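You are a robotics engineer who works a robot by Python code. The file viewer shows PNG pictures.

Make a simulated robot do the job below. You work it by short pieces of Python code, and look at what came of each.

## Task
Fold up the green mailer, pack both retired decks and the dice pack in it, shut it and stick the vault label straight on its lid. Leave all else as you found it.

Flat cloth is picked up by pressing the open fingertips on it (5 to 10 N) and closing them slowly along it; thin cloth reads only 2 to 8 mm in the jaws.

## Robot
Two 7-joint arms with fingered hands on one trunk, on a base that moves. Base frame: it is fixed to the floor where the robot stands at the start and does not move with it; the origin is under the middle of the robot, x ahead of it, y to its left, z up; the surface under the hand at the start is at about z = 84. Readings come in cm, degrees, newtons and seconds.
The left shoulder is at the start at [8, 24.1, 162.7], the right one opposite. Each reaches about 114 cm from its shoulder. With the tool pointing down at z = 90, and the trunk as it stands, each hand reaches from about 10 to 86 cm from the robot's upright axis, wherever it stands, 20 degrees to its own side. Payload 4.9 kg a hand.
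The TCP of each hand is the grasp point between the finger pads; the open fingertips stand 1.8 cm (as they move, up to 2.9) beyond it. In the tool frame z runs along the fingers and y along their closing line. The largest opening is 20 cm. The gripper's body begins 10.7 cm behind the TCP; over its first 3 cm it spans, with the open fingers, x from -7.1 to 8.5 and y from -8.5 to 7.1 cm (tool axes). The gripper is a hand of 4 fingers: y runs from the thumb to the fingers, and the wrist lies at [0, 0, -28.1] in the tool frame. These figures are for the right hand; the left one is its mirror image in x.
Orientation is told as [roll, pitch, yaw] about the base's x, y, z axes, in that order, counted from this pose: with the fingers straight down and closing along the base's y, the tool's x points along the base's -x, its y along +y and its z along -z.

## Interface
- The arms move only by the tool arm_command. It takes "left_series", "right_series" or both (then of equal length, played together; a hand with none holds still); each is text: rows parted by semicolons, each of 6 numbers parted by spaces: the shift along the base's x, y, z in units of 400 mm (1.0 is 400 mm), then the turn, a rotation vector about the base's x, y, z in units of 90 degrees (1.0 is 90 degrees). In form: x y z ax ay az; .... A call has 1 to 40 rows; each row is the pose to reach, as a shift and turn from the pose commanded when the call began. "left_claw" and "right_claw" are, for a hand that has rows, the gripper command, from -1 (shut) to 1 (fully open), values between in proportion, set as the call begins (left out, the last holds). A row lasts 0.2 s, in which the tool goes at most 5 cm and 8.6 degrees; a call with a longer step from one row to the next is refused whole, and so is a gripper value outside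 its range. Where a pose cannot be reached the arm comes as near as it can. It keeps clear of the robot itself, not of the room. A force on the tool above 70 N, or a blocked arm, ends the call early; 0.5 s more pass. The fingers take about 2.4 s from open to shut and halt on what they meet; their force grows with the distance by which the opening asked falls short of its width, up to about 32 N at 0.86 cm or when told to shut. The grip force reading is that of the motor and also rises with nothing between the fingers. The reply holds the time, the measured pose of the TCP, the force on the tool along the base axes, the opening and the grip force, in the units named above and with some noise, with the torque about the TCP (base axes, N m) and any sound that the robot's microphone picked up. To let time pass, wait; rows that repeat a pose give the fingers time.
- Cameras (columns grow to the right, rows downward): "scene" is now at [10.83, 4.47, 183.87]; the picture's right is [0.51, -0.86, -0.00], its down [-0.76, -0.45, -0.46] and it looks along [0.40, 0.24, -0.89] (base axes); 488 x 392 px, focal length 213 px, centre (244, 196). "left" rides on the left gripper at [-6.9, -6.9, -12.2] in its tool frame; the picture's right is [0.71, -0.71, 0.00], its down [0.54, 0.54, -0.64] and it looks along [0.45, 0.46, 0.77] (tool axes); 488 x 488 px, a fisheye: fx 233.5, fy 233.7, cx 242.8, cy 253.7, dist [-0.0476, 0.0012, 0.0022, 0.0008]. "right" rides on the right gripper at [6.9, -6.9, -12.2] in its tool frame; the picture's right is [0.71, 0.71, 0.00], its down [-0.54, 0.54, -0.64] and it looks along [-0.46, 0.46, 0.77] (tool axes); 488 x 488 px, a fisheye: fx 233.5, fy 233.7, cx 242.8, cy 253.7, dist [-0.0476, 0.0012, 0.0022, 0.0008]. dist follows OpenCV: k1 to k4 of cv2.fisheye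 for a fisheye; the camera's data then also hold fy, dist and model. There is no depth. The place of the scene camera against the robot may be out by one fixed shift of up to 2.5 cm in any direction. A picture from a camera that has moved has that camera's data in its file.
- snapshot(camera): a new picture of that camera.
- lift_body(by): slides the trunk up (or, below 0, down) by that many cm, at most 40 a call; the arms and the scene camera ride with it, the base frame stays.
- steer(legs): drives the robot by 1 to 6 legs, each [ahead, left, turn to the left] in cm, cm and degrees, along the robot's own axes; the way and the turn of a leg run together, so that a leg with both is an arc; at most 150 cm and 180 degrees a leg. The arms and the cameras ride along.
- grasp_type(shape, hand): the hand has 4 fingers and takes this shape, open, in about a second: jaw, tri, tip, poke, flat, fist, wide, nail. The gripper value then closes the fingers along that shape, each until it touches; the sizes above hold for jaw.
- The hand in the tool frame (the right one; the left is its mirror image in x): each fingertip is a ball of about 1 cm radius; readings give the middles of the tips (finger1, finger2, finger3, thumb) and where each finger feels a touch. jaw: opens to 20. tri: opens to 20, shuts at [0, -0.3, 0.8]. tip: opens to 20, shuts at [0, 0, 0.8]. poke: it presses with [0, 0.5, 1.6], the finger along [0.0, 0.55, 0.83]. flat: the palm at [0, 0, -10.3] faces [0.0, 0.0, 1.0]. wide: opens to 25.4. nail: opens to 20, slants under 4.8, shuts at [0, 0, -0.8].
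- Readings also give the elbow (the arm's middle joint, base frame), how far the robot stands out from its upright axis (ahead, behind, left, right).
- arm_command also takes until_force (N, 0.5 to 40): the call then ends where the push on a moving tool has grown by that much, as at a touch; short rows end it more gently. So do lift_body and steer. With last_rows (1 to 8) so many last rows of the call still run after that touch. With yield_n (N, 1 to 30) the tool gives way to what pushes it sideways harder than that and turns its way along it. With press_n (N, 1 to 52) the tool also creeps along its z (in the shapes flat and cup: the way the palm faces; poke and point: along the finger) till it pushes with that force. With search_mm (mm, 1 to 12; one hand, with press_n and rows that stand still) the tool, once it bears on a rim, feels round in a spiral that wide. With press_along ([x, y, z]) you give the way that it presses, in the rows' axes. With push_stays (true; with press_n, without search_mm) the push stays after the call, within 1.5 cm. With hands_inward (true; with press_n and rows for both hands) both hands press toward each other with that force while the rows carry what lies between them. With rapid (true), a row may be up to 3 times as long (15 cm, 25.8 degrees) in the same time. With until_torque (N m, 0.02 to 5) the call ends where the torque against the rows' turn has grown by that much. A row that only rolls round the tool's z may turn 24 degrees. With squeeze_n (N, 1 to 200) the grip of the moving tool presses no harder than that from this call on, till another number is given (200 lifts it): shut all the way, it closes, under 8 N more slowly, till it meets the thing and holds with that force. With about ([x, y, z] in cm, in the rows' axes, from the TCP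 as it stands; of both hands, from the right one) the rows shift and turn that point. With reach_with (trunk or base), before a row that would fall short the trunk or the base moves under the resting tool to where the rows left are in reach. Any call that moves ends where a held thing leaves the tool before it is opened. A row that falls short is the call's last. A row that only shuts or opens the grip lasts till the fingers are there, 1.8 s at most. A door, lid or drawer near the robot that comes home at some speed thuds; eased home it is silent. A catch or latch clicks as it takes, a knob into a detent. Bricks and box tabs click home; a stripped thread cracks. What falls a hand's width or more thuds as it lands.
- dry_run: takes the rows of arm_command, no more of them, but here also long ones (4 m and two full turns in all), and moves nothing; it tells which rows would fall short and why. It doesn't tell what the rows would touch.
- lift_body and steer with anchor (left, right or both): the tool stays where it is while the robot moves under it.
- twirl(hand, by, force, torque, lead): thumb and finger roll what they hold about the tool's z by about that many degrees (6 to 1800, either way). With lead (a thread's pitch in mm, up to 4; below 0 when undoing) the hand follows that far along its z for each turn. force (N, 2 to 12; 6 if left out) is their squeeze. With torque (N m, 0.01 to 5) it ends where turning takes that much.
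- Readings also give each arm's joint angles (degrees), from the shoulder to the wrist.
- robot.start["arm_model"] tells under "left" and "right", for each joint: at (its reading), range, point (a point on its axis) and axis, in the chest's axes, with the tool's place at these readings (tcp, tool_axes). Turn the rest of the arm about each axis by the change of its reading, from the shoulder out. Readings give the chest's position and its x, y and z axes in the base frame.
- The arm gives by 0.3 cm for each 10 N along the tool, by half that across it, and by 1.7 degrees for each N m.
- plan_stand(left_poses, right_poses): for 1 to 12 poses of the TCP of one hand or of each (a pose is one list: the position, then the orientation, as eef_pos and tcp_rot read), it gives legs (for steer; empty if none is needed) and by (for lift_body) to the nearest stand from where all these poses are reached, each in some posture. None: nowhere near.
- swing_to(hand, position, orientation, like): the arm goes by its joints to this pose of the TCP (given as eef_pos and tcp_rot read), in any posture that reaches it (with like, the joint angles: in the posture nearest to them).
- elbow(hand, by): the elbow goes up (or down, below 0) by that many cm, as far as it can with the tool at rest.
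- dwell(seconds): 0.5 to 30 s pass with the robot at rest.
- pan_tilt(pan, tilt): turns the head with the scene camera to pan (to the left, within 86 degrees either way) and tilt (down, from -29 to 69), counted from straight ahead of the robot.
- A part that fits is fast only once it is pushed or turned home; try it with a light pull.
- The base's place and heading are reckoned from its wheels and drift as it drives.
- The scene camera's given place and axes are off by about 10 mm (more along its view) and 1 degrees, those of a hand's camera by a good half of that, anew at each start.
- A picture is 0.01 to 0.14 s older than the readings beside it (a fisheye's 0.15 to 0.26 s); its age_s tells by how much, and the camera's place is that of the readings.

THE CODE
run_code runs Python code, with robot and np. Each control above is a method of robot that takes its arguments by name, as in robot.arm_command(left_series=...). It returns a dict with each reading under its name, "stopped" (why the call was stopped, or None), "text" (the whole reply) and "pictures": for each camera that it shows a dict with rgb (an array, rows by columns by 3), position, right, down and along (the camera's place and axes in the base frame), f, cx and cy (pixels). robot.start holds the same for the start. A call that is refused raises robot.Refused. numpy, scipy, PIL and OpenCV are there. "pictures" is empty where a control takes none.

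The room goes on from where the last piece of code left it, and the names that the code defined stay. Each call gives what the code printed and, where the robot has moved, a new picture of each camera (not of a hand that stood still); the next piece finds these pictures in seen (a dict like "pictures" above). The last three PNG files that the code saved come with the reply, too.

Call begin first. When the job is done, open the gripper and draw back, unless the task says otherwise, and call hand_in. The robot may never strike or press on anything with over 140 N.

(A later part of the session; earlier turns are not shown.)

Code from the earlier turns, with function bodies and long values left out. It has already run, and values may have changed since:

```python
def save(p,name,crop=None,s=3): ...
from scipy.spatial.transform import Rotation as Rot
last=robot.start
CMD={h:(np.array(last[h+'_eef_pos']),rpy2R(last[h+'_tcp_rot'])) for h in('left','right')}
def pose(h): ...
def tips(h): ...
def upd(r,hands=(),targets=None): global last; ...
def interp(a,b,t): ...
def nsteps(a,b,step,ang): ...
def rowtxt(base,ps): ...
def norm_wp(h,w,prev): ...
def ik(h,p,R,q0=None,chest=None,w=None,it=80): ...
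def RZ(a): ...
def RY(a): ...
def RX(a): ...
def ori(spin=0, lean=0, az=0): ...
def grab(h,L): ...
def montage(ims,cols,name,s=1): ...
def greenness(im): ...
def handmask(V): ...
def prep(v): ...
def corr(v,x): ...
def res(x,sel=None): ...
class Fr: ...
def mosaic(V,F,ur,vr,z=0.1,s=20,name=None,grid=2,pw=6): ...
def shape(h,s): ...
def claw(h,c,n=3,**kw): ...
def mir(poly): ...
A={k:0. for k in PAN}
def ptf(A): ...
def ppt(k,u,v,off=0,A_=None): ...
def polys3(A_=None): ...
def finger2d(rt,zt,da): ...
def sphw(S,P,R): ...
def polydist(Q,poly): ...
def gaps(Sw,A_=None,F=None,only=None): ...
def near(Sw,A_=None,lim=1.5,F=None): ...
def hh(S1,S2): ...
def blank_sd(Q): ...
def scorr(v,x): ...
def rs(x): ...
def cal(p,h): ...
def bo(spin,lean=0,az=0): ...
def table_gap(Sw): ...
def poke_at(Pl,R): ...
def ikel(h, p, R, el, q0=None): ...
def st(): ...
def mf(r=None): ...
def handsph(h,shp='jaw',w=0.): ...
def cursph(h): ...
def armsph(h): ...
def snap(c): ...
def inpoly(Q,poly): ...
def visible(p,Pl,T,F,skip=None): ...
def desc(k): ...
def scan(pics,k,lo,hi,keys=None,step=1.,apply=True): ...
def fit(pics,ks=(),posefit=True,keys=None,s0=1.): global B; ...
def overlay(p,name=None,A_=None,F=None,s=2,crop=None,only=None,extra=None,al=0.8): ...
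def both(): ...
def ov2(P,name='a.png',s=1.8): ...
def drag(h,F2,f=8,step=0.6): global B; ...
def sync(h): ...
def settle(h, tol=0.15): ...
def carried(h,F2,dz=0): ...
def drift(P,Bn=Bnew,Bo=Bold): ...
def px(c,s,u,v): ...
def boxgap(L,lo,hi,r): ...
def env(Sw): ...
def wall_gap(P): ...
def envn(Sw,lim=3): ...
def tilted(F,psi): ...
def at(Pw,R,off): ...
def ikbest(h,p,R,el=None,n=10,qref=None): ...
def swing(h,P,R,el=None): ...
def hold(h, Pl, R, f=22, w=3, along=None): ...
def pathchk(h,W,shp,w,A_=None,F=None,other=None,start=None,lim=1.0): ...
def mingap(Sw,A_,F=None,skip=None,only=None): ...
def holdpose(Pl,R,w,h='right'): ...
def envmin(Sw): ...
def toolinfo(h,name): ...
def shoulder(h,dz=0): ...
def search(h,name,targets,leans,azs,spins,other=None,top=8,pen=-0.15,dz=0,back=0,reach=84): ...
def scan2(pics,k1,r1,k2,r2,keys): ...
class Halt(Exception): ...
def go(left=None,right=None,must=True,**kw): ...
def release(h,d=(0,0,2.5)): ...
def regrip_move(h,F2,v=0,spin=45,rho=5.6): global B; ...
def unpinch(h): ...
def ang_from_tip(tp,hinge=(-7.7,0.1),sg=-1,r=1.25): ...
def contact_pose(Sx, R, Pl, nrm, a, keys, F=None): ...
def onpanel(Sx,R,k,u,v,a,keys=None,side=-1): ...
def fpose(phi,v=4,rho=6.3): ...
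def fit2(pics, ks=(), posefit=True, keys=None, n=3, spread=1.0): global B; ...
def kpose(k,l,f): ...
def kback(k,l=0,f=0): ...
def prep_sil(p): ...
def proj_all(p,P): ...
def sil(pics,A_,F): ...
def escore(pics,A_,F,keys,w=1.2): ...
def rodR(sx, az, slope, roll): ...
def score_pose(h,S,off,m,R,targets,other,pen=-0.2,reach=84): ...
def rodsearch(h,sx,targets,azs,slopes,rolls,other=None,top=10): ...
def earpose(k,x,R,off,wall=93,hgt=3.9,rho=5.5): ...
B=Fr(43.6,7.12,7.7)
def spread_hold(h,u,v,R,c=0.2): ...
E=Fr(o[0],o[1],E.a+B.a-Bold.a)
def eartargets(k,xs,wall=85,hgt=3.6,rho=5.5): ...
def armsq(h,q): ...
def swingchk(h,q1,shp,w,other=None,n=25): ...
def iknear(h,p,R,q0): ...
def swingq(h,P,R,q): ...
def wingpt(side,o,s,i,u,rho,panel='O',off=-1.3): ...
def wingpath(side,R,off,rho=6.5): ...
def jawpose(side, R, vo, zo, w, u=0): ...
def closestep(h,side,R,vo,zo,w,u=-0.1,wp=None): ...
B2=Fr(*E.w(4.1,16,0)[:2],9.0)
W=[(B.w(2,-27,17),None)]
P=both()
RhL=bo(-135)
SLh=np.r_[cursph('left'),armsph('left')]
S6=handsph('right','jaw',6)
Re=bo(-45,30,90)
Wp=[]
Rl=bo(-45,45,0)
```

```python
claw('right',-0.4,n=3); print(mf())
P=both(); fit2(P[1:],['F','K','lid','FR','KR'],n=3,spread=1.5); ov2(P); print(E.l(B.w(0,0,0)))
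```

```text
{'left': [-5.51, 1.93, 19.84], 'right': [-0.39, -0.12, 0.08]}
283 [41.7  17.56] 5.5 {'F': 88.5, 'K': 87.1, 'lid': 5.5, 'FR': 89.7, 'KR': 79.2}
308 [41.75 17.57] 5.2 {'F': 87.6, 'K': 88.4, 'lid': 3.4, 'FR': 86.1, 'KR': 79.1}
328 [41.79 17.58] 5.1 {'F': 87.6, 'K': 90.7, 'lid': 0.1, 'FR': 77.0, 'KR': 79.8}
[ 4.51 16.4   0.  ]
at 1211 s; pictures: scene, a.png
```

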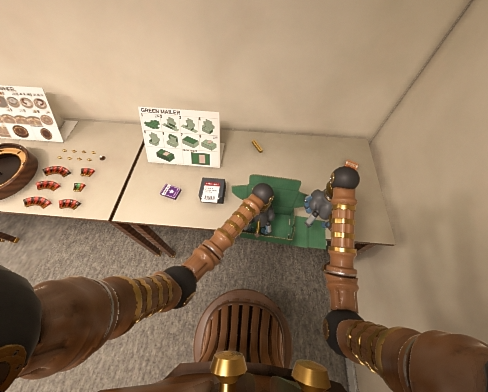

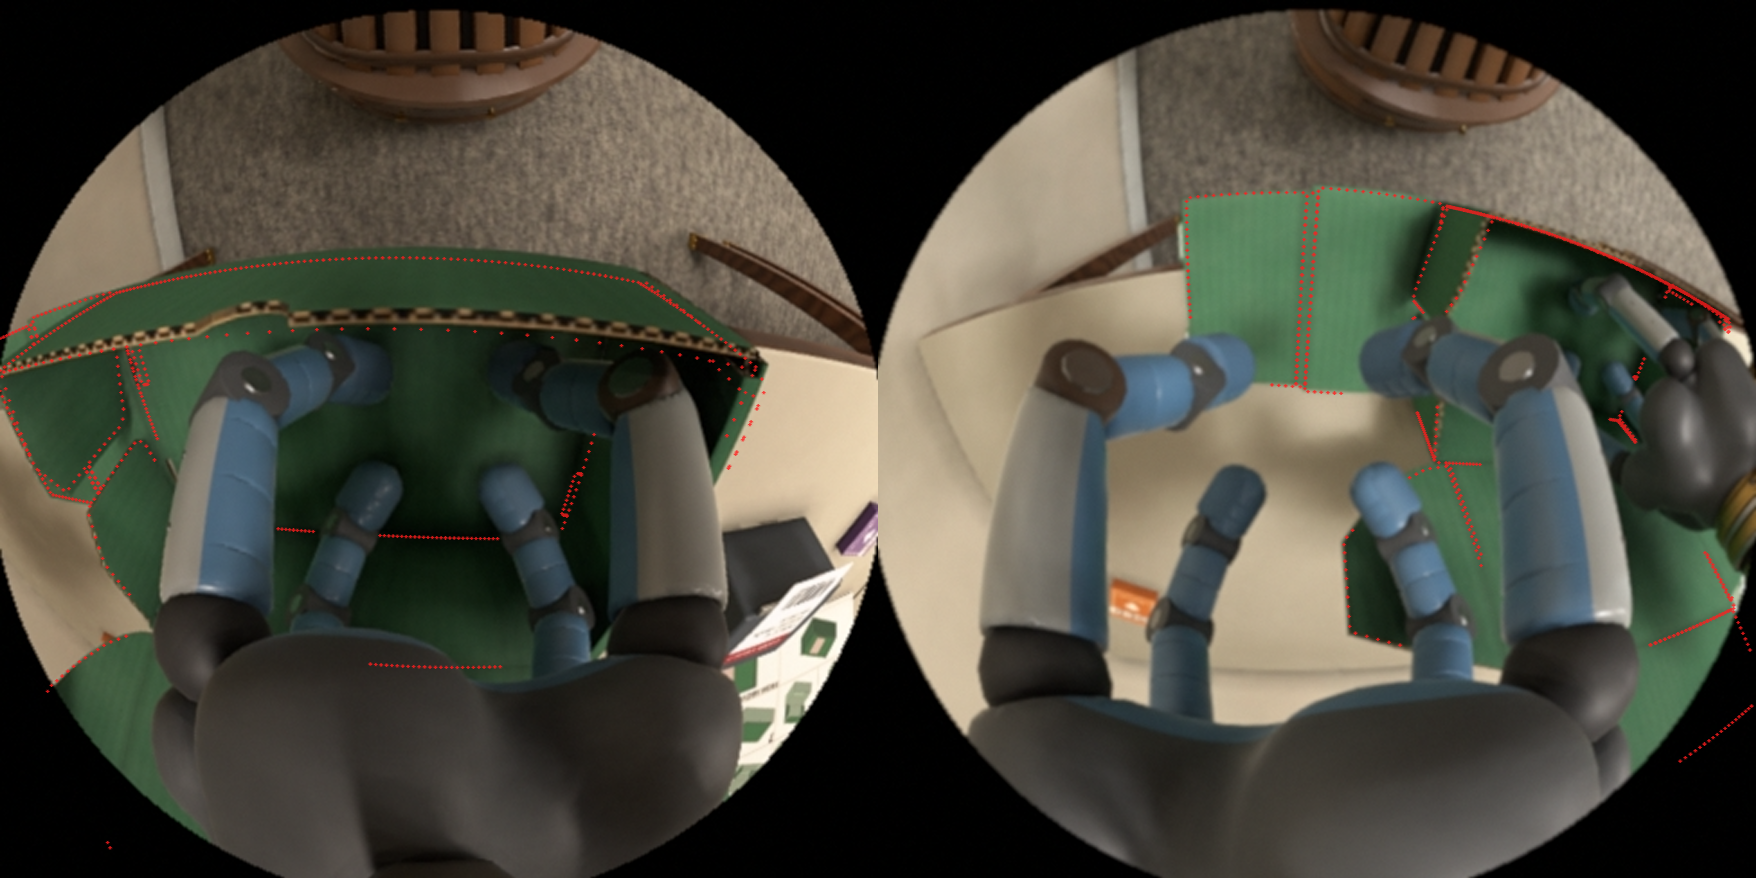

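```python
release('left',(0,0,1.0))
claw('left',-0.65,n=6)
RhL=bo(-135)
go(left=(B.w(-0.1,4.6,3.3),RhL),step=0.7,quiet=True)
hold('left',(-0.1,4.6),RhL,18,w=3.5)
P=both(); fit2(P[1:],['F','K','lid','FR','KR'],n=3,spread=1); ov2(P); print(E.l(B.w(0,0,0)),mf(),B.l(tips('left')).round(1).tolist())
```

```text
hold [-3.33, 0.42, 15.45] [[-2.0, 2.5, 1.5], [1.8, 2.6, 1.5], [1.8, 6.4, 1.6], [-1.9, 6.4, 1.5]]
353 [41.79 17.58] 5.1 {'F': 87.6, 'K': 90.7, 'lid': 0.1, 'FR': 76.3, 'KR': 79.8}
348 [41.72 17.58] 5.4 {'F': 87.6, 'K': 89.8, 'lid': 1.2, 'FR': 76.9, 'KR': 79.0}
353 [41.79 17.55] 5.0 {'F': 87.7, 'K': 92.9, 'lid': -3.6, 'FR': 76.9, 'KR': 79.5}
[ 4.5  16.36  0.  ] {'left': [-3.33, 0.42, 15.45], 'right': [-0.08, -0.06, 0.01]} [[-2.0, 2.5, 1.5], [1.8, 2.7, 1.5], [1.7, 6.5, 1.6], [-1.9, 6.5, 1.5]]
at 1220 s; pictures: scene, left, a.png
```

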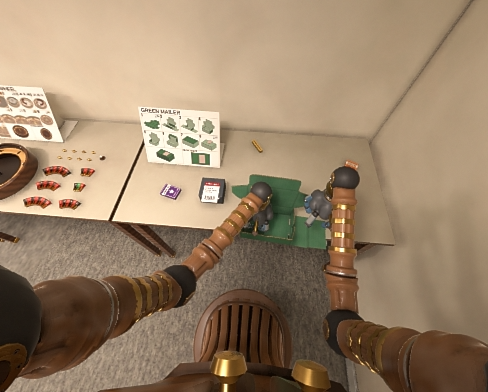

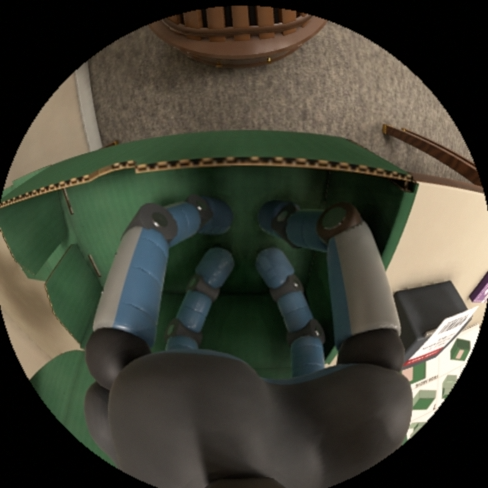

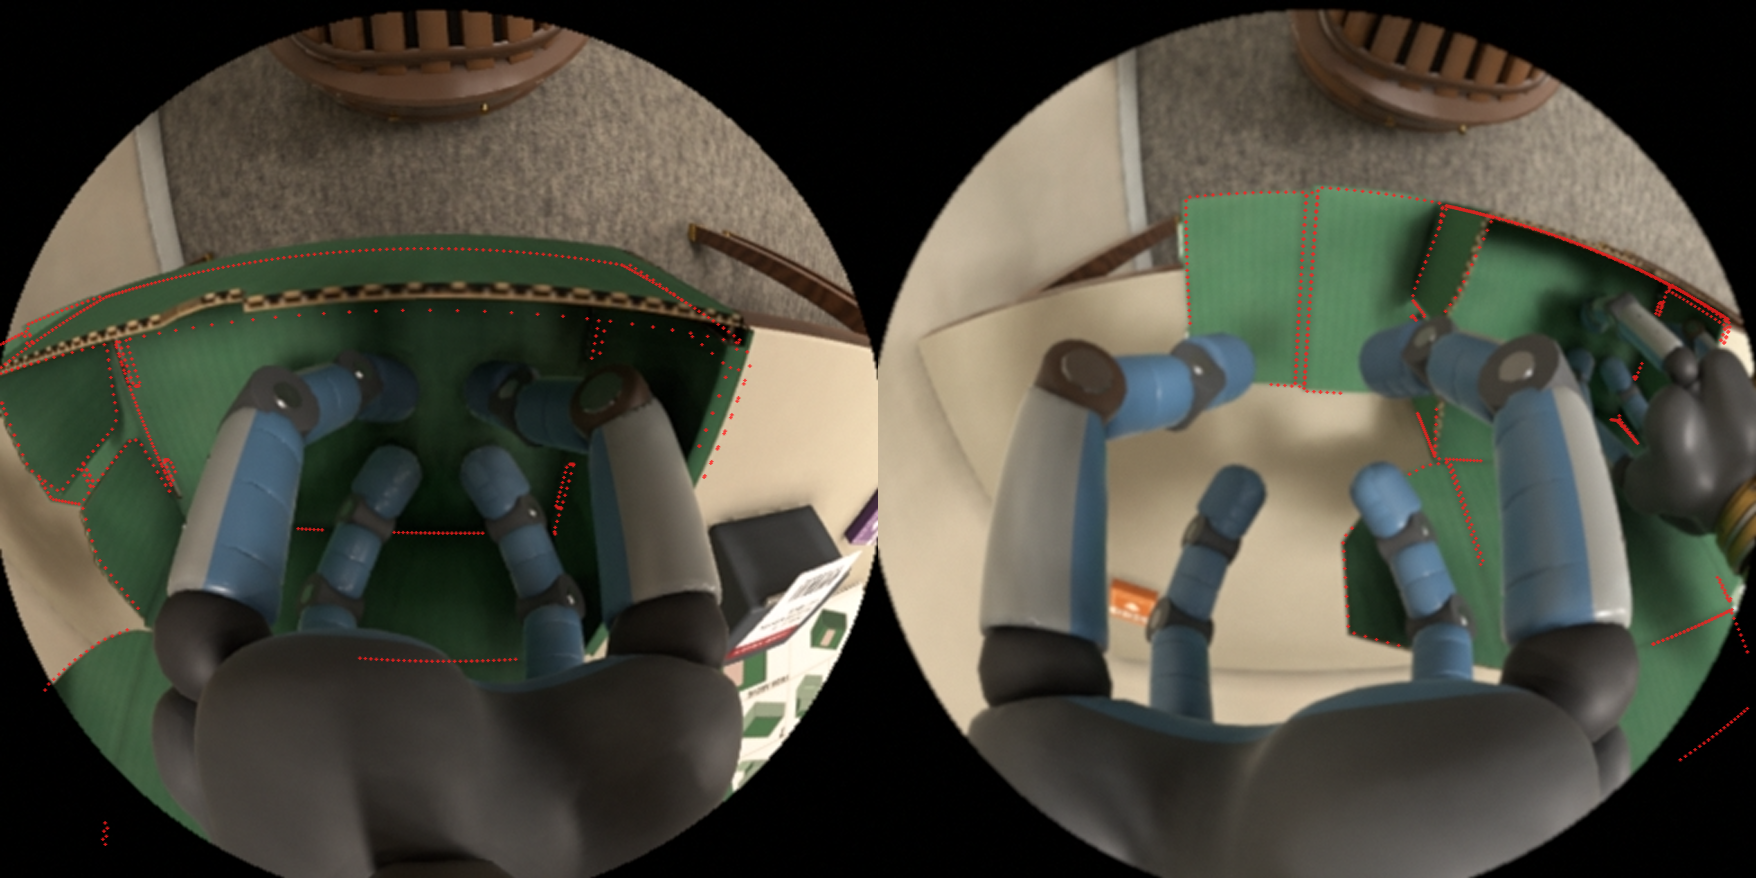

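```python
A.update(F=87.6,K=89,lid=1.8,FR=77,KR=80)
SLh=np.r_[cursph('left'),armsph('left')]
Rl=bo(-45,45,0)
t0=contact_pose(S6,Rl,(8,-8.0,19),(-1,0,0),A,['lid']); t1=contact_pose(S6,Rl,(8,-8.0,19),(-1,0,0),dict(A,lid=-17),['lid'])
tA=(t0[0]+B.R@np.array([-2.5,-8,0]),Rl); tB=(t0[0]+B.R@np.array([-2,0,0]),Rl)
pathchk('right',[tA,tB,t0],'jaw',6,other=SLh,lim=3); print(B.l(t0[0]),B.l(t1[0]))
print(robot.dry_run(right_series=rowtxt(CMD['right'],[tA,tB,t0,t1]))['text'].split('\n')[0])
```

```text
{'lid': (-0.03, 12.9, 2), 'DR': (-0.03, 22.9, 2), 'T': (0.36, 11.9, 2), 'other': (1.1, 0, 2)}
[ 3.85 -8.   19.  ] [ 7.9 -8.  19. ]
every row is in reach
at 1220 s; pictures: scene
```

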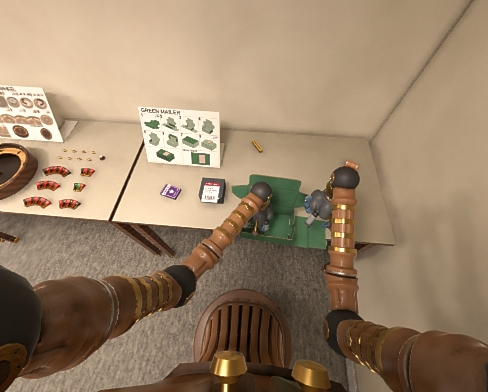

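```python
Rl=bo(-45,50,30)
t0=contact_pose(S6,Rl,(8,-10,19),(-1,0,0),A,['lid','DR']); t1=(t0[0]+B.R@np.array([4.0,0,0]),Rl)
tA=(t0[0]+B.R@np.array([-3,-8,0]),Rl); tB=(t0[0]+B.R@np.array([-2,0,0]),Rl)
pathchk('right',[tA,tB,t0],'jaw',6,other=SLh,lim=6); print(B.l(t0[0]),near(sphw(S6,*t0)),hh(sphw(S6,*t1),SLh))
print(robot.dry_run(right_series=rowtxt(CMD['right'],[tA,tB,t0,t1]))['text'].split('\n')[0])
go(right=[tA,tB],step=2.5,quiet=True); st()
r=go(right=t1,step=0.6,until_force=4,hold=2,quiet=True); print(mf())
go(right=[tB,tA],step=2,quiet=True)
Re=bo(-45,30,90); Wp=[]
for x in (60,81,95,108,120):
    a=dict(A,FR=x,KR=x); Wp.append(contact_pose(S6,Re,(0,-11.6+5.5*np.sin(np.radians(x-90))-2,5.5),(0,-1,0),a,['FR','KR']))
tC=(Wp[0][0]+B.R@np.array([0,-2,6]),Re)
A['lid']=-5
pathchk('right',[tC,Wp[0]],'jaw',6,other=SLh,lim=3)
go(right=[tC,Wp[0]],step=2.5,quiet=True); st()
r=go(right=Wp[1:],step=0.5,until_force=5,hold=2,quiet=True); print(mf())
go(right=[Wp[0],tC],step=1.5,quiet=True)
go(right=(B.w(-1,-17,15),bo(-45)),step=2.5,quiet=True)
A.update(FR=90,KR=90)
P=both(); fit2(P[1:],['F','K','lid','FR','KR','DR'],n=3,spread=1); ov2(P)
```

```text
{'lid': (0.95, 12.9, 2), 'DR': (-0.01, 22.4, 2), 'T': (1.12, 12.4, 2), 'other': (4.0, 0, 1)}
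[  3.25 -10.    19.  ] {'lid': (0.95, 12.9, [29.0, -7.6, 2.4]), 'DR': (-0.01, 22.4, [27.6, -13.8, 1.4]), 'T': (1.12, 12.4, [30.3, -7.3, 2.4])} 4.019111543685883
every row is in reach
left B [-0.01  4.54  2.24] q [-15.6, 9.1, -16.5, 79.5, 2.5, -88.2, -17.5] elbow [3.28, 37.3, 119.66] wall 88.7
right B [ 1.21 -9.88 18.94] q [-42.2, -30.5, 26.1, 121.3, 19.2, -43.9, -23.1] elbow [-10.31, -24.03, 122.69] wall 30.7
{'left': [-2.32, -0.01, 18.27], 'right': [-1.17, -0.19, -0.12]}
{'FR': (1.83, 2.5, 1), 'KR': (2.13, 12.4, 1), 'OR': (2.09, 32.9, 1), 'SR': (2.0, 22.9, 1), 'IR': (1.99, 22.9, 1), 'DR': (1.56, 10.9, 1), 'table': (2.2, 22.9, 1)}
left B [0.25 4.44 2.2 ] q [-15.6, 9.2, -16.5, 79.7, 2.4, -88.4, -17.3] elbow [3.26, 37.93, 119.53] wall 89.4
right B [ -0.3  -18.75   5.61] q [-82.9, -25.3, 73.8, 90.8, 54.3, -78.5, -37.5] elbow [4.76, -25.54, 122.22] wall 26.6
{'left': [-1.97, 2.08, 17.31], 'right': [0.24, -2.02, 0.99]}
186 [41.58 17.08] 5.8 {'F': 89.6, 'K': 86.0, 'lid': -2.7, 'FR': 90.9, 'KR': 91.8, 'DR': -4.0}
215 [41.42 17.07] 6.2 {'F': 89.9, 'K': 87.4, 'lid': -6.2, 'FR': 90.9, 'KR': 91.0, 'DR': -3.2}
107 [42.06 17.17] 4.4 {'F': 86.5, 'K': 91.6, 'lid': -8.2, 'FR': 90.5, 'KR': 93.0, 'DR': -12.5}
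at 1238 s; pictures: scene, right, a.png
```

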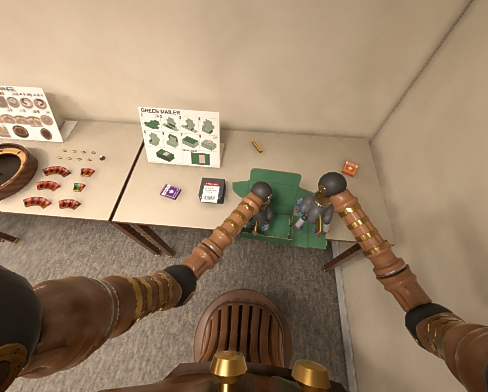

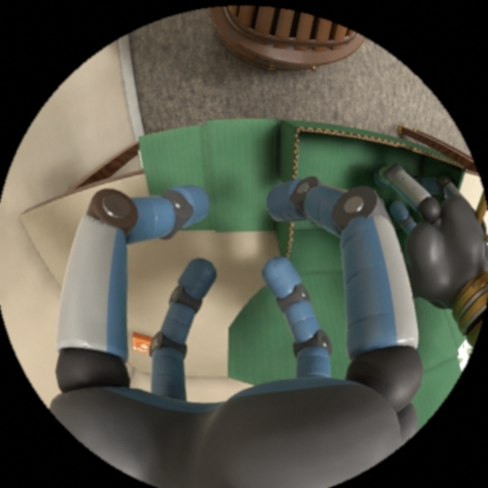

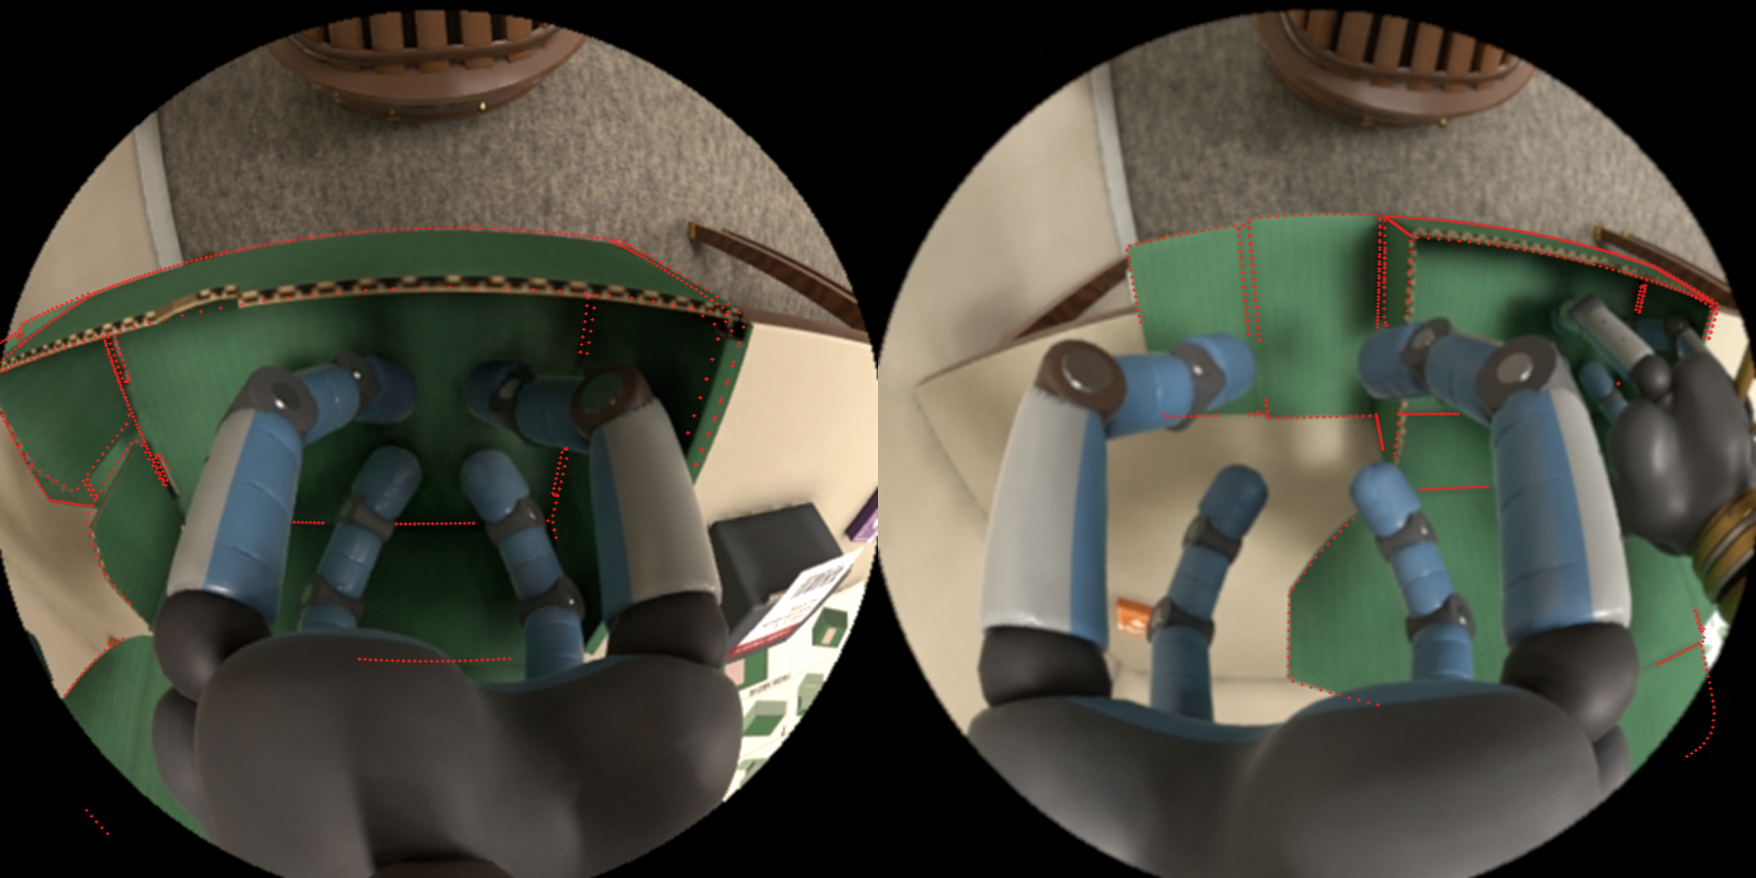

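```python
go(right=(B.w(-10,-26,16),bo(-45)),step=3,quiet=True)
shape('right','tip'); claw('right',-0.8,n=16,squeeze_n=200); print(last['right_fingertips']); st()
offR=np.array(last['right_fingertips'][0]); offRm=np.array(last['right_fingertips'][2])
SLh=np.r_[cursph('left'),armsph('left')]
print(E.l(B.w(-7.8,-18.2,0)))
for sx,off in ((-1,offRm),(1,offR)):
    R=rodR(sx,30,8,25)
    pre=[at(B.w(-12,-24,12),R,off),at(B.w(-11,-20,-2.2),R,off),at(B.w(-6.3,-18.2,-2.2),R,off)]
    W=wingpath('R',R,off,6.3)
    print(sx,round(np.degrees(Rot.from_matrix(CMD['right'][1]@R.T).magnitude())),B.l(pre[1][0]))
    pathchk('right',pre,'tip',2,other=SLh,lim=6)
    print(robot.dry_run(right_series=rowtxt(CMD['right'],pre+[w for w,_ in W]))['text'].split('\n')[0])
    for w in (pre[0],pre[1],W[-1][0]):
        q,e,pts=iknear('right',*w,last['right_joint angles']); print('   ',q.round(),e,pts[3].round(),round(wall_gap(pts[3])))
```

```text
[[14.63, -0.05, -1.31], [0.1, 1.96, 0.76], [-14.6, 0.03, -1.35], [0.01, -2.07, 0.78]]
left B [0.54 4.81 2.2 ] q [-15.6, 9.1, -16.5, 79.6, 2.5, -88.3, -17.5] elbow [3.32, 37.62, 119.65] wall 89.0
right B [-10.14 -26.03  15.99] q [-76.0, -41.2, 55.0, 122.5, 32.7, -94.8, -9.4] elbow [1.53, -35.43, 128.2] wall 17.4
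[-4.95 -1.68  0.  ]
-1 75 [-22.38 -20.93 -11.4 ]
{'base': (5.48, 22.9, 2), 'F': (5.85, 22.9, 2), 'FR': (5.83, 22.9, 2), 'OR': (1.0, 22.4, 2), 'SR': (1.33, 22.4, 2), 'IR': (1.56, 21.7, 2), 'table': (2.3, 22.9, 2)}
every row is in reach
    [-75. -65.  17. 102.   4.   4. -35.] 0.02 [ -3. -47. 141.] 7
    [-77. -46.  17.  75.   4.  13. -39.] 0.03 [ -1. -38. 129.] 15
    [-83. -50.  22.  94.   6.  -4. -36.] 0.02 [  3. -40. 132.] 13
1 123 [-22.41 -20.97 -11.39]
{'base': (5.52, 2.9, 2), 'F': (5.88, 2.9, 2), 'FR': (5.87, 2.9, 2), 'OR': (1.0, 2.5, 2), 'SR': (1.31, 2.5, 2), 'IR': (1.57, 1.7, 2), 'table': (2.3, 2.9, 2)}
every row is in reach
    [-16. -43.  29. 102.  72. -57.  33.] 0.01 [-24. -22. 128.] 35
    [-19. -31.  26.  75.  79. -47.  17.] 0.01 [-16. -19. 123.] 37
    [-25. -34.  21.  94.  64. -43.  44.] 0.01 [-17. -22. 124.] 34
at 1247 s; pictures: scene, right
```

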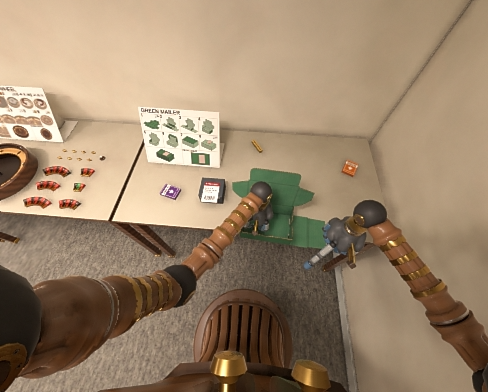

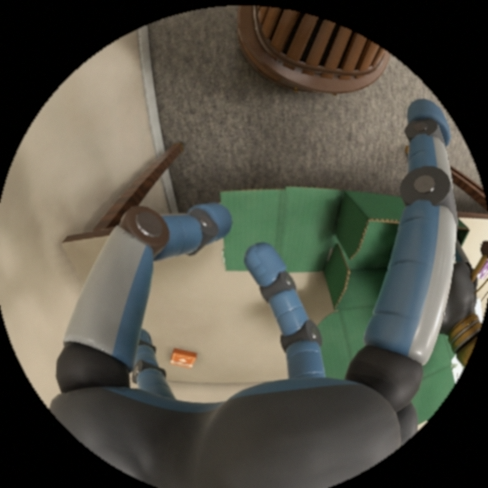

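```python
def tuck_elbow(h='right',by=-5):
    r=robot.elbow(hand=h,by=by); upd(r); print('elbow',last[h+'_elbow'],round(float(wall_gap(last[h+'_elbow'])),1),last[h+'_joint angles'])
def gg(h,W,step=3,ang=6,chunk=5,minwall=21):
    cur=CMD[h]; rows=[]
    for t in W:
        t=norm_wp(h,t,cur); k=nsteps(cur,t,step,ang); rows+=[interp(cur,t,(j+1)/k) for j in range(k)]; cur=t
    for i in range(0,len(rows),chunk):
        go(**{h:rows[i:i+chunk]},step=4.9,ang=8.4,quiet=True)
        if wall_gap(last[h+'_elbow'])<minwall:
            tuck_elbow(h)
            if wall_gap(last[h+'_elbow'])<13: raise Halt('elbow near wall')
tuck_elbow(by=-8)
Rw=rodR(1,30,8,25)
pre=[at(B.w(-14,-24,10),Rw,offR),at(B.w(-11,-20,-2.2),Rw,offR),at(B.w(-6.0,-18.2,-2.2),Rw,offR)]
pathchk('right',pre,'tip',2,other=SLh,lim=6)
gg('right',pre[:2]); settle('right'); st(); print(last['right_fingertips'],B.l(tips('right')[0]))
```

```text
elbow [-5.03, -20.92, 120.41] 32.9 [-45.8, -22.0, 44.6, 122.5, 15.8, -105.7, -33.7]
{'base': (5.52, 2.9, 2), 'F': (5.94, 2.9, 2), 'FR': (5.88, 2.9, 2), 'OR': (0.99, 1.7, 2), 'SR': (1.26, 2.5, 2), 'IR': (1.35, 1.7, 2), 'table': (2.0, 2.9, 2)}
left B [0.62 4.97 2.22] q [-15.6, 9.2, -16.5, 79.4, 2.6, -88.2, -17.5] elbow [3.17, 37.52, 119.93] wall 89.0
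right B [-22.37 -21.01 -11.35] q [9.3, -25.0, 21.4, 75.2, 63.8, -62.0, 10.1] elbow [-14.96, -9.27, 121.02] wall 46.1
[[14.63, -0.05, -1.31], [0.1, 1.96, 0.76], [-14.6, 0.03, -1.35], [0.01, -2.07, 0.78]] [-10.95 -20.1   -2.15]
at 1260 s; pictures: scene, right
```

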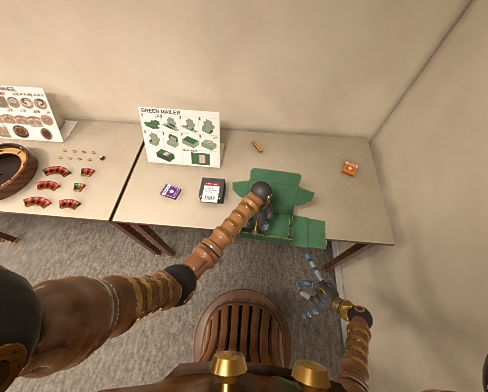

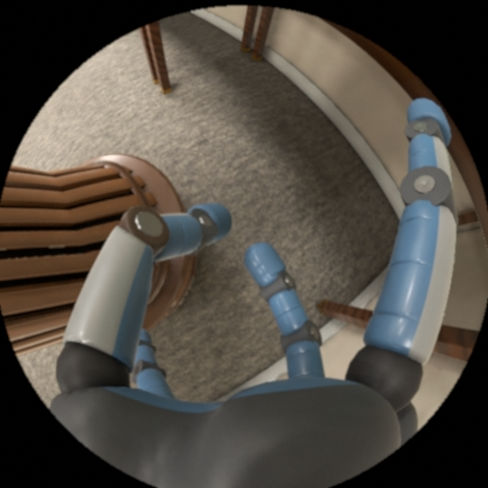

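```python
WW=wingpath('R',Rw,offR,rho=6.3)
offd=np.array([15.1,0,-1.8])
WI=[]
for s,rho,u in ((0,0.5,-4.3),(4,3,-4),(10,5.3,-3.5),(17,5.5,-3),(24,5.5,-3),(31,5.5,-3),(38,5.5,-3),(44,5.5,-3),(49,5.5,-3)):
    p,a=wingpt('R',90,s,s,u,rho,'I'); WI.append((at(B.w(p),Rw,offR),a))
Rw2=rodR(1,42,42,40); WI2=[]
for s in (50,56,62,68,72):
    p,a=wingpt('R',90,s,s,-2.5,5.5,'I'); WI2.append((at(B.w(p),Rw2,offd),a))
for w,a in WW[::3]+WI[::2]+WI2[::2]:
    S=sphw(handsph('right','tip',2),*w); m=S[:,4]>3; print(a['OR'],a['IR'],near(S[m],a,3),envn(S,1.5),round(hh(S,SLh),1),near(cursph('left'),a,2).get('IR'))
print(robot.dry_run(right_series=rowtxt(CMD['right'],[pre[2]]+[w for w,_ in WW+WI+WI2]))['text'].split('\n')[0])
r=go(right=pre[2],step=1,until_force=3,quiet=True); print(last['right_ft_force'],B.l(tips('right')[0]))
if not r['stopped']:
    r=go(right=[w for w,_ in WW],step=0.6,until_force=6,hold=2,quiet=True); print(mf(),B.l(tips('right')[0]),last['right_fingertips'][0]); st()
A['OR']=89
P=both(); S_=snap('scene'); ov2(P); save(S_,'b.png',crop=(210,160,370,280),s=6)
```

```text
0 0 {} {} 17.6 None
25 0 {} {} 16.6 None
55 0 {} {} 14.4 None
85 0 {} {} 11.4 None
90 0 {} {} 11.0 None
90 10 {} {} 9.2 None
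90 24 {} {} 6.5 None
90 38 {} {} 4.6 None
90 49 {} {} 3.7 None
90 50 {} {} 3.5 None
90 62 {} {} 3.6 None
90 72 {} {} 4.9 None
every row is in reach
[-0.3, -0.4, 0.2] [ -5.89 -18.28  -2.07]
{'left': [0.22, -0.45, 17.93], 'right': [0.04, -1.7, -1.16]} [ -4.48 -13.21   6.71] [14.63, -0.05, -1.31]
left B [0.63 4.96 2.21] q [-15.6, 9.3, -16.4, 79.3, 2.8, -88.3, -17.5] elbow [3.42, 37.47, 120.15] wall 88.9
right B [-15.92 -14.06  -2.47] q [9.8, -29.2, 10.0, 94.5, 55.4, -60.2, 31.6] elbow [-17.69, -8.44, 122.28] wall 47.4
at 1269 s; pictures: scene, right, a.png, b.png
```

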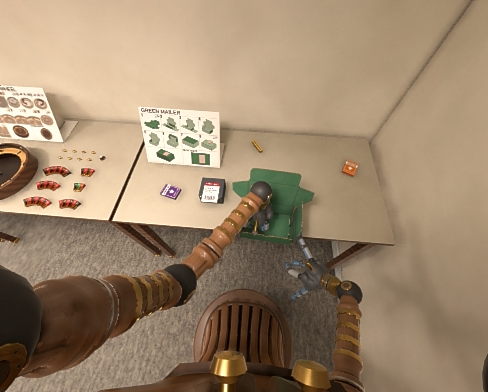

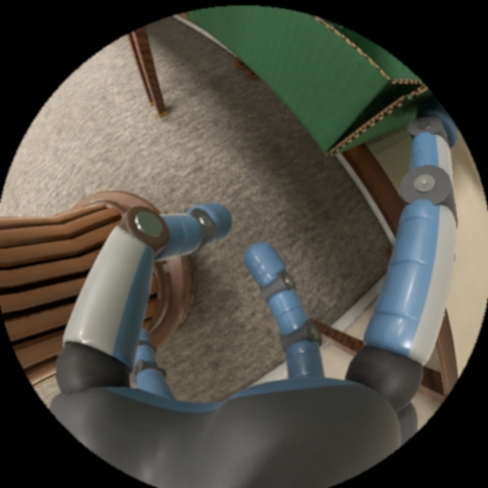

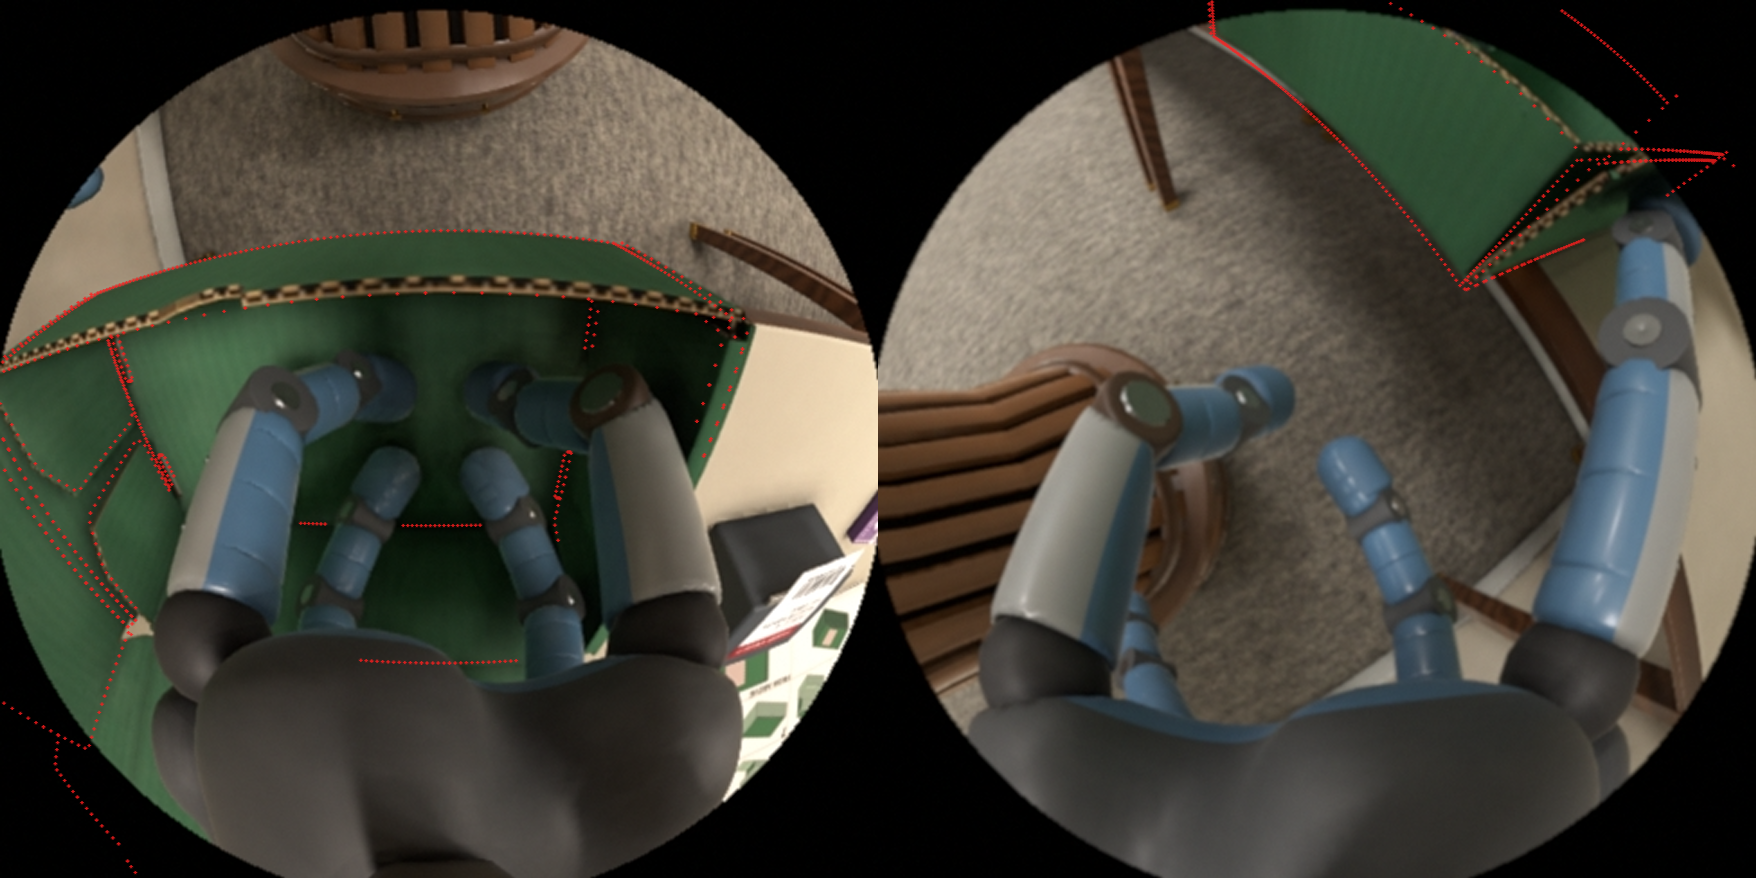

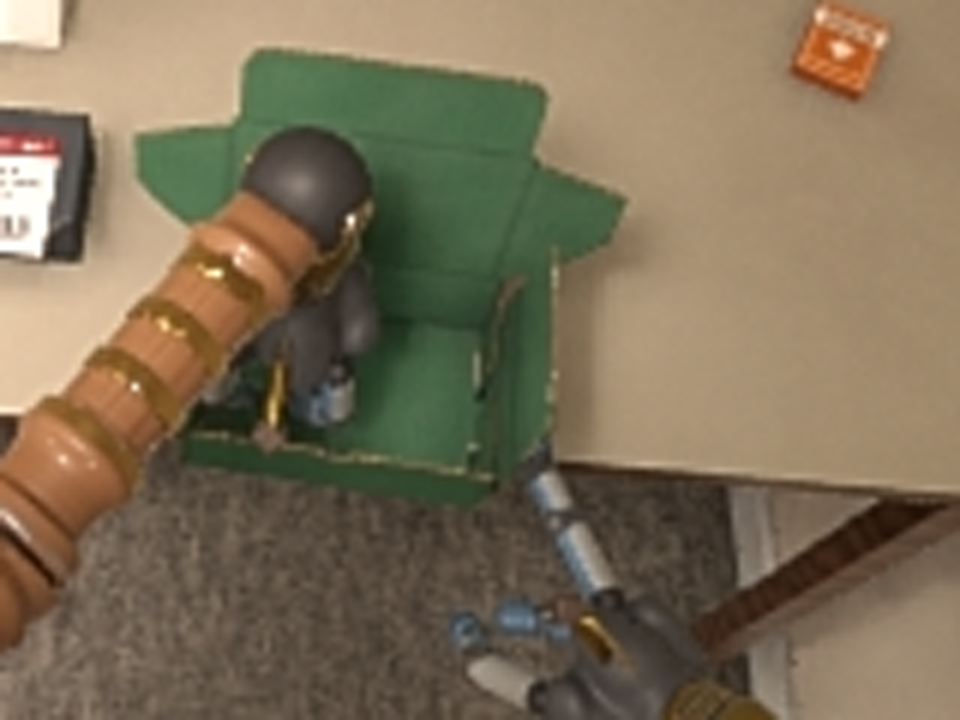

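```python
r=go(right=[w for w,_ in WI[:5]],step=0.7,until_force=6,hold=2,quiet=True); print(mf(),B.l(tips('right')[0]),last['right_fingertips'][0])
if not r['stopped']:
    r=go(right=[w for w,_ in WI[5:8]],step=0.6,until_force=6,hold=2,quiet=True); print(mf(),B.l(tips('right')[0]),last['right_fingertips'][0])
st()
A.update(OR=90,SR=45,IR=43)
P=both(); S_=snap('scene'); ov2(P); save(S_,'b.png',crop=(210,160,370,280),s=6)
```

```text
{'left': [-0.36, -0.6, 18.05], 'right': [-0.12, -1.57, 0.74]} [-2.66 -8.92 14.74] [15.24, 0.04, -2.01]
{'left': [-0.18, -0.85, 18.36], 'right': [0.36, 0.48, 2.05]} [-2.8  -6.24 11.51] [15.19, 0.0, -2.03]
left B [0.62 4.98 2.23] q [-15.6, 9.2, -16.5, 79.4, 2.5, -88.1, -17.4] elbow [3.11, 37.9, 119.72] wall 89.4
right B [-14.34  -6.77   1.44] q [9.5, -31.7, 0.9, 102.3, 48.4, -55.9, 42.6] elbow [-20.0, -7.41, 123.03] wall 48.8
at 1277 s; pictures: scene, right, a.png, b.png
```

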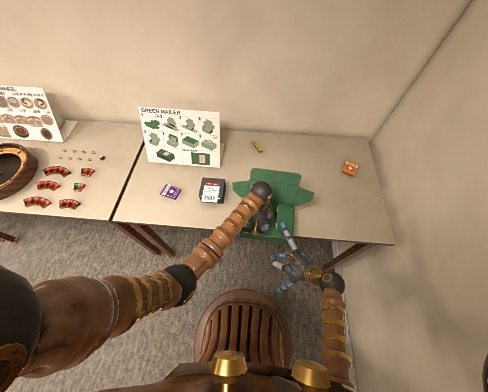

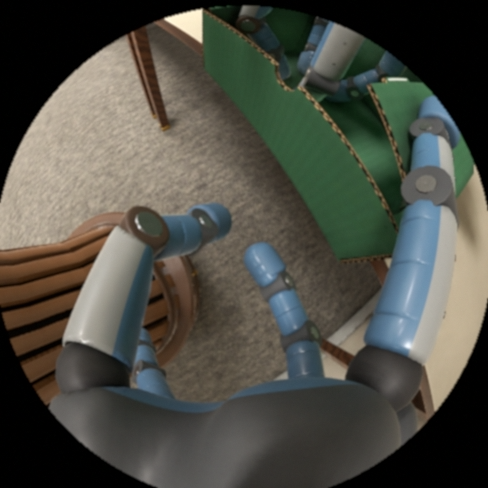

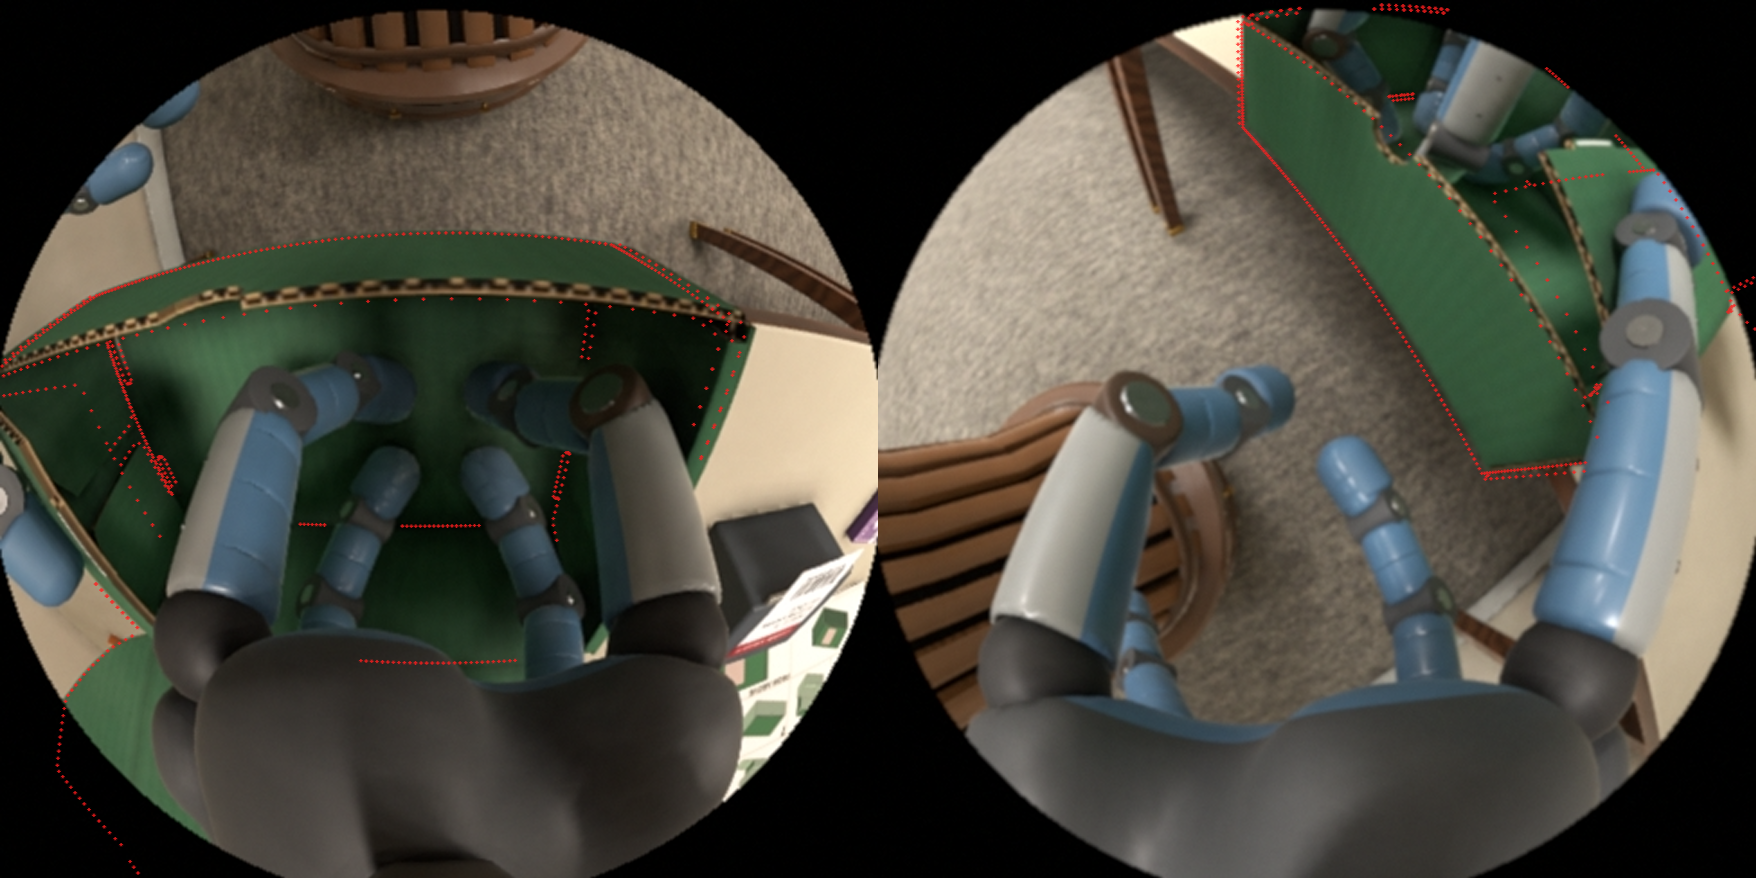

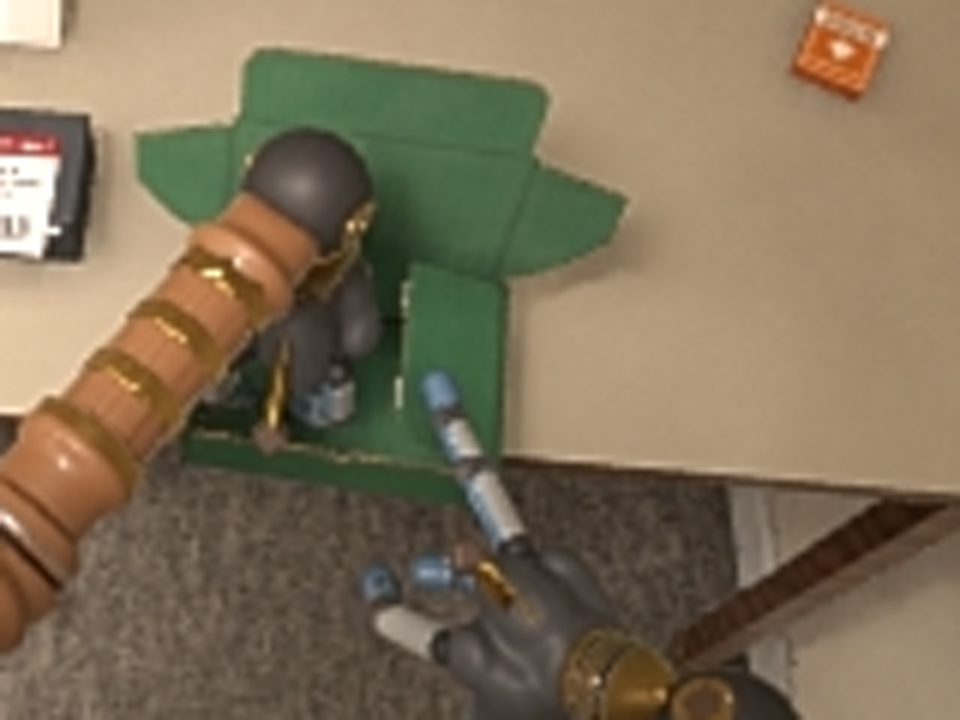

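```python
tip0=tips('right')[0]; offd=np.array([15.2,0,-2.0])
W=[at(tip0,interp((tip0,Rw),(tip0,Rw2),t)[1],offd) for t in (0.25,0.5,0.75,1)]
WI2=[]
for s in (44,50,56,62,68,73):
    p,a=wingpt('R',90,s,s,-2.5,5.5,'I'); WI2.append((at(B.w(p),Rw2,offd),a))
r=go(right=W,step=1.2,ang=3,until_force=5,hold=1,quiet=True); print(mf(),B.l(tips('right')[0])); st()
if not r['stopped']:
    r=go(right=[w for w,_ in WI2],step=0.5,until_force=5,hold=2,quiet=True); print(mf(),B.l(tips('right')[0]),last['right_fingertips'][0]); st()
A.update(OR=90,SR=70,IR=62)
P=both(); ov2(P)
```

```text
{'left': None, 'right': None} [-2.55 -6.25 11.85]
left B [0.61 4.99 2.22] q [-15.6, 9.1, -16.5, 79.5, 2.6, -88.2, -17.5] elbow [3.11, 37.9, 119.72] wall 89.4
right B [-17.7   -8.93  10.61] q [6.7, -20.5, -0.1, 115.3, 27.6, -103.9, 78.2] elbow [-11.39, -8.06, 120.11] wall 46.6
{'left': [-0.08, -0.51, 17.98], 'right': [0.26, 1.22, 3.54]} [-2.32 -6.9   5.31] [15.31, 0.02, -2.0]
left B [0.62 5.   2.12] q [-15.7, 9.2, -16.5, 79.4, 2.4, -88.3, -17.4] elbow [3.15, 37.44, 119.76] wall 88.9
right B [-17.44  -9.67   3.88] q [6.8, -19.5, 0.7, 105.2, 26.9, -95.8, 72.5] elbow [-10.74, -8.31, 119.66] wall 46.3
at 1286 s; pictures: scene, right, a.png
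```

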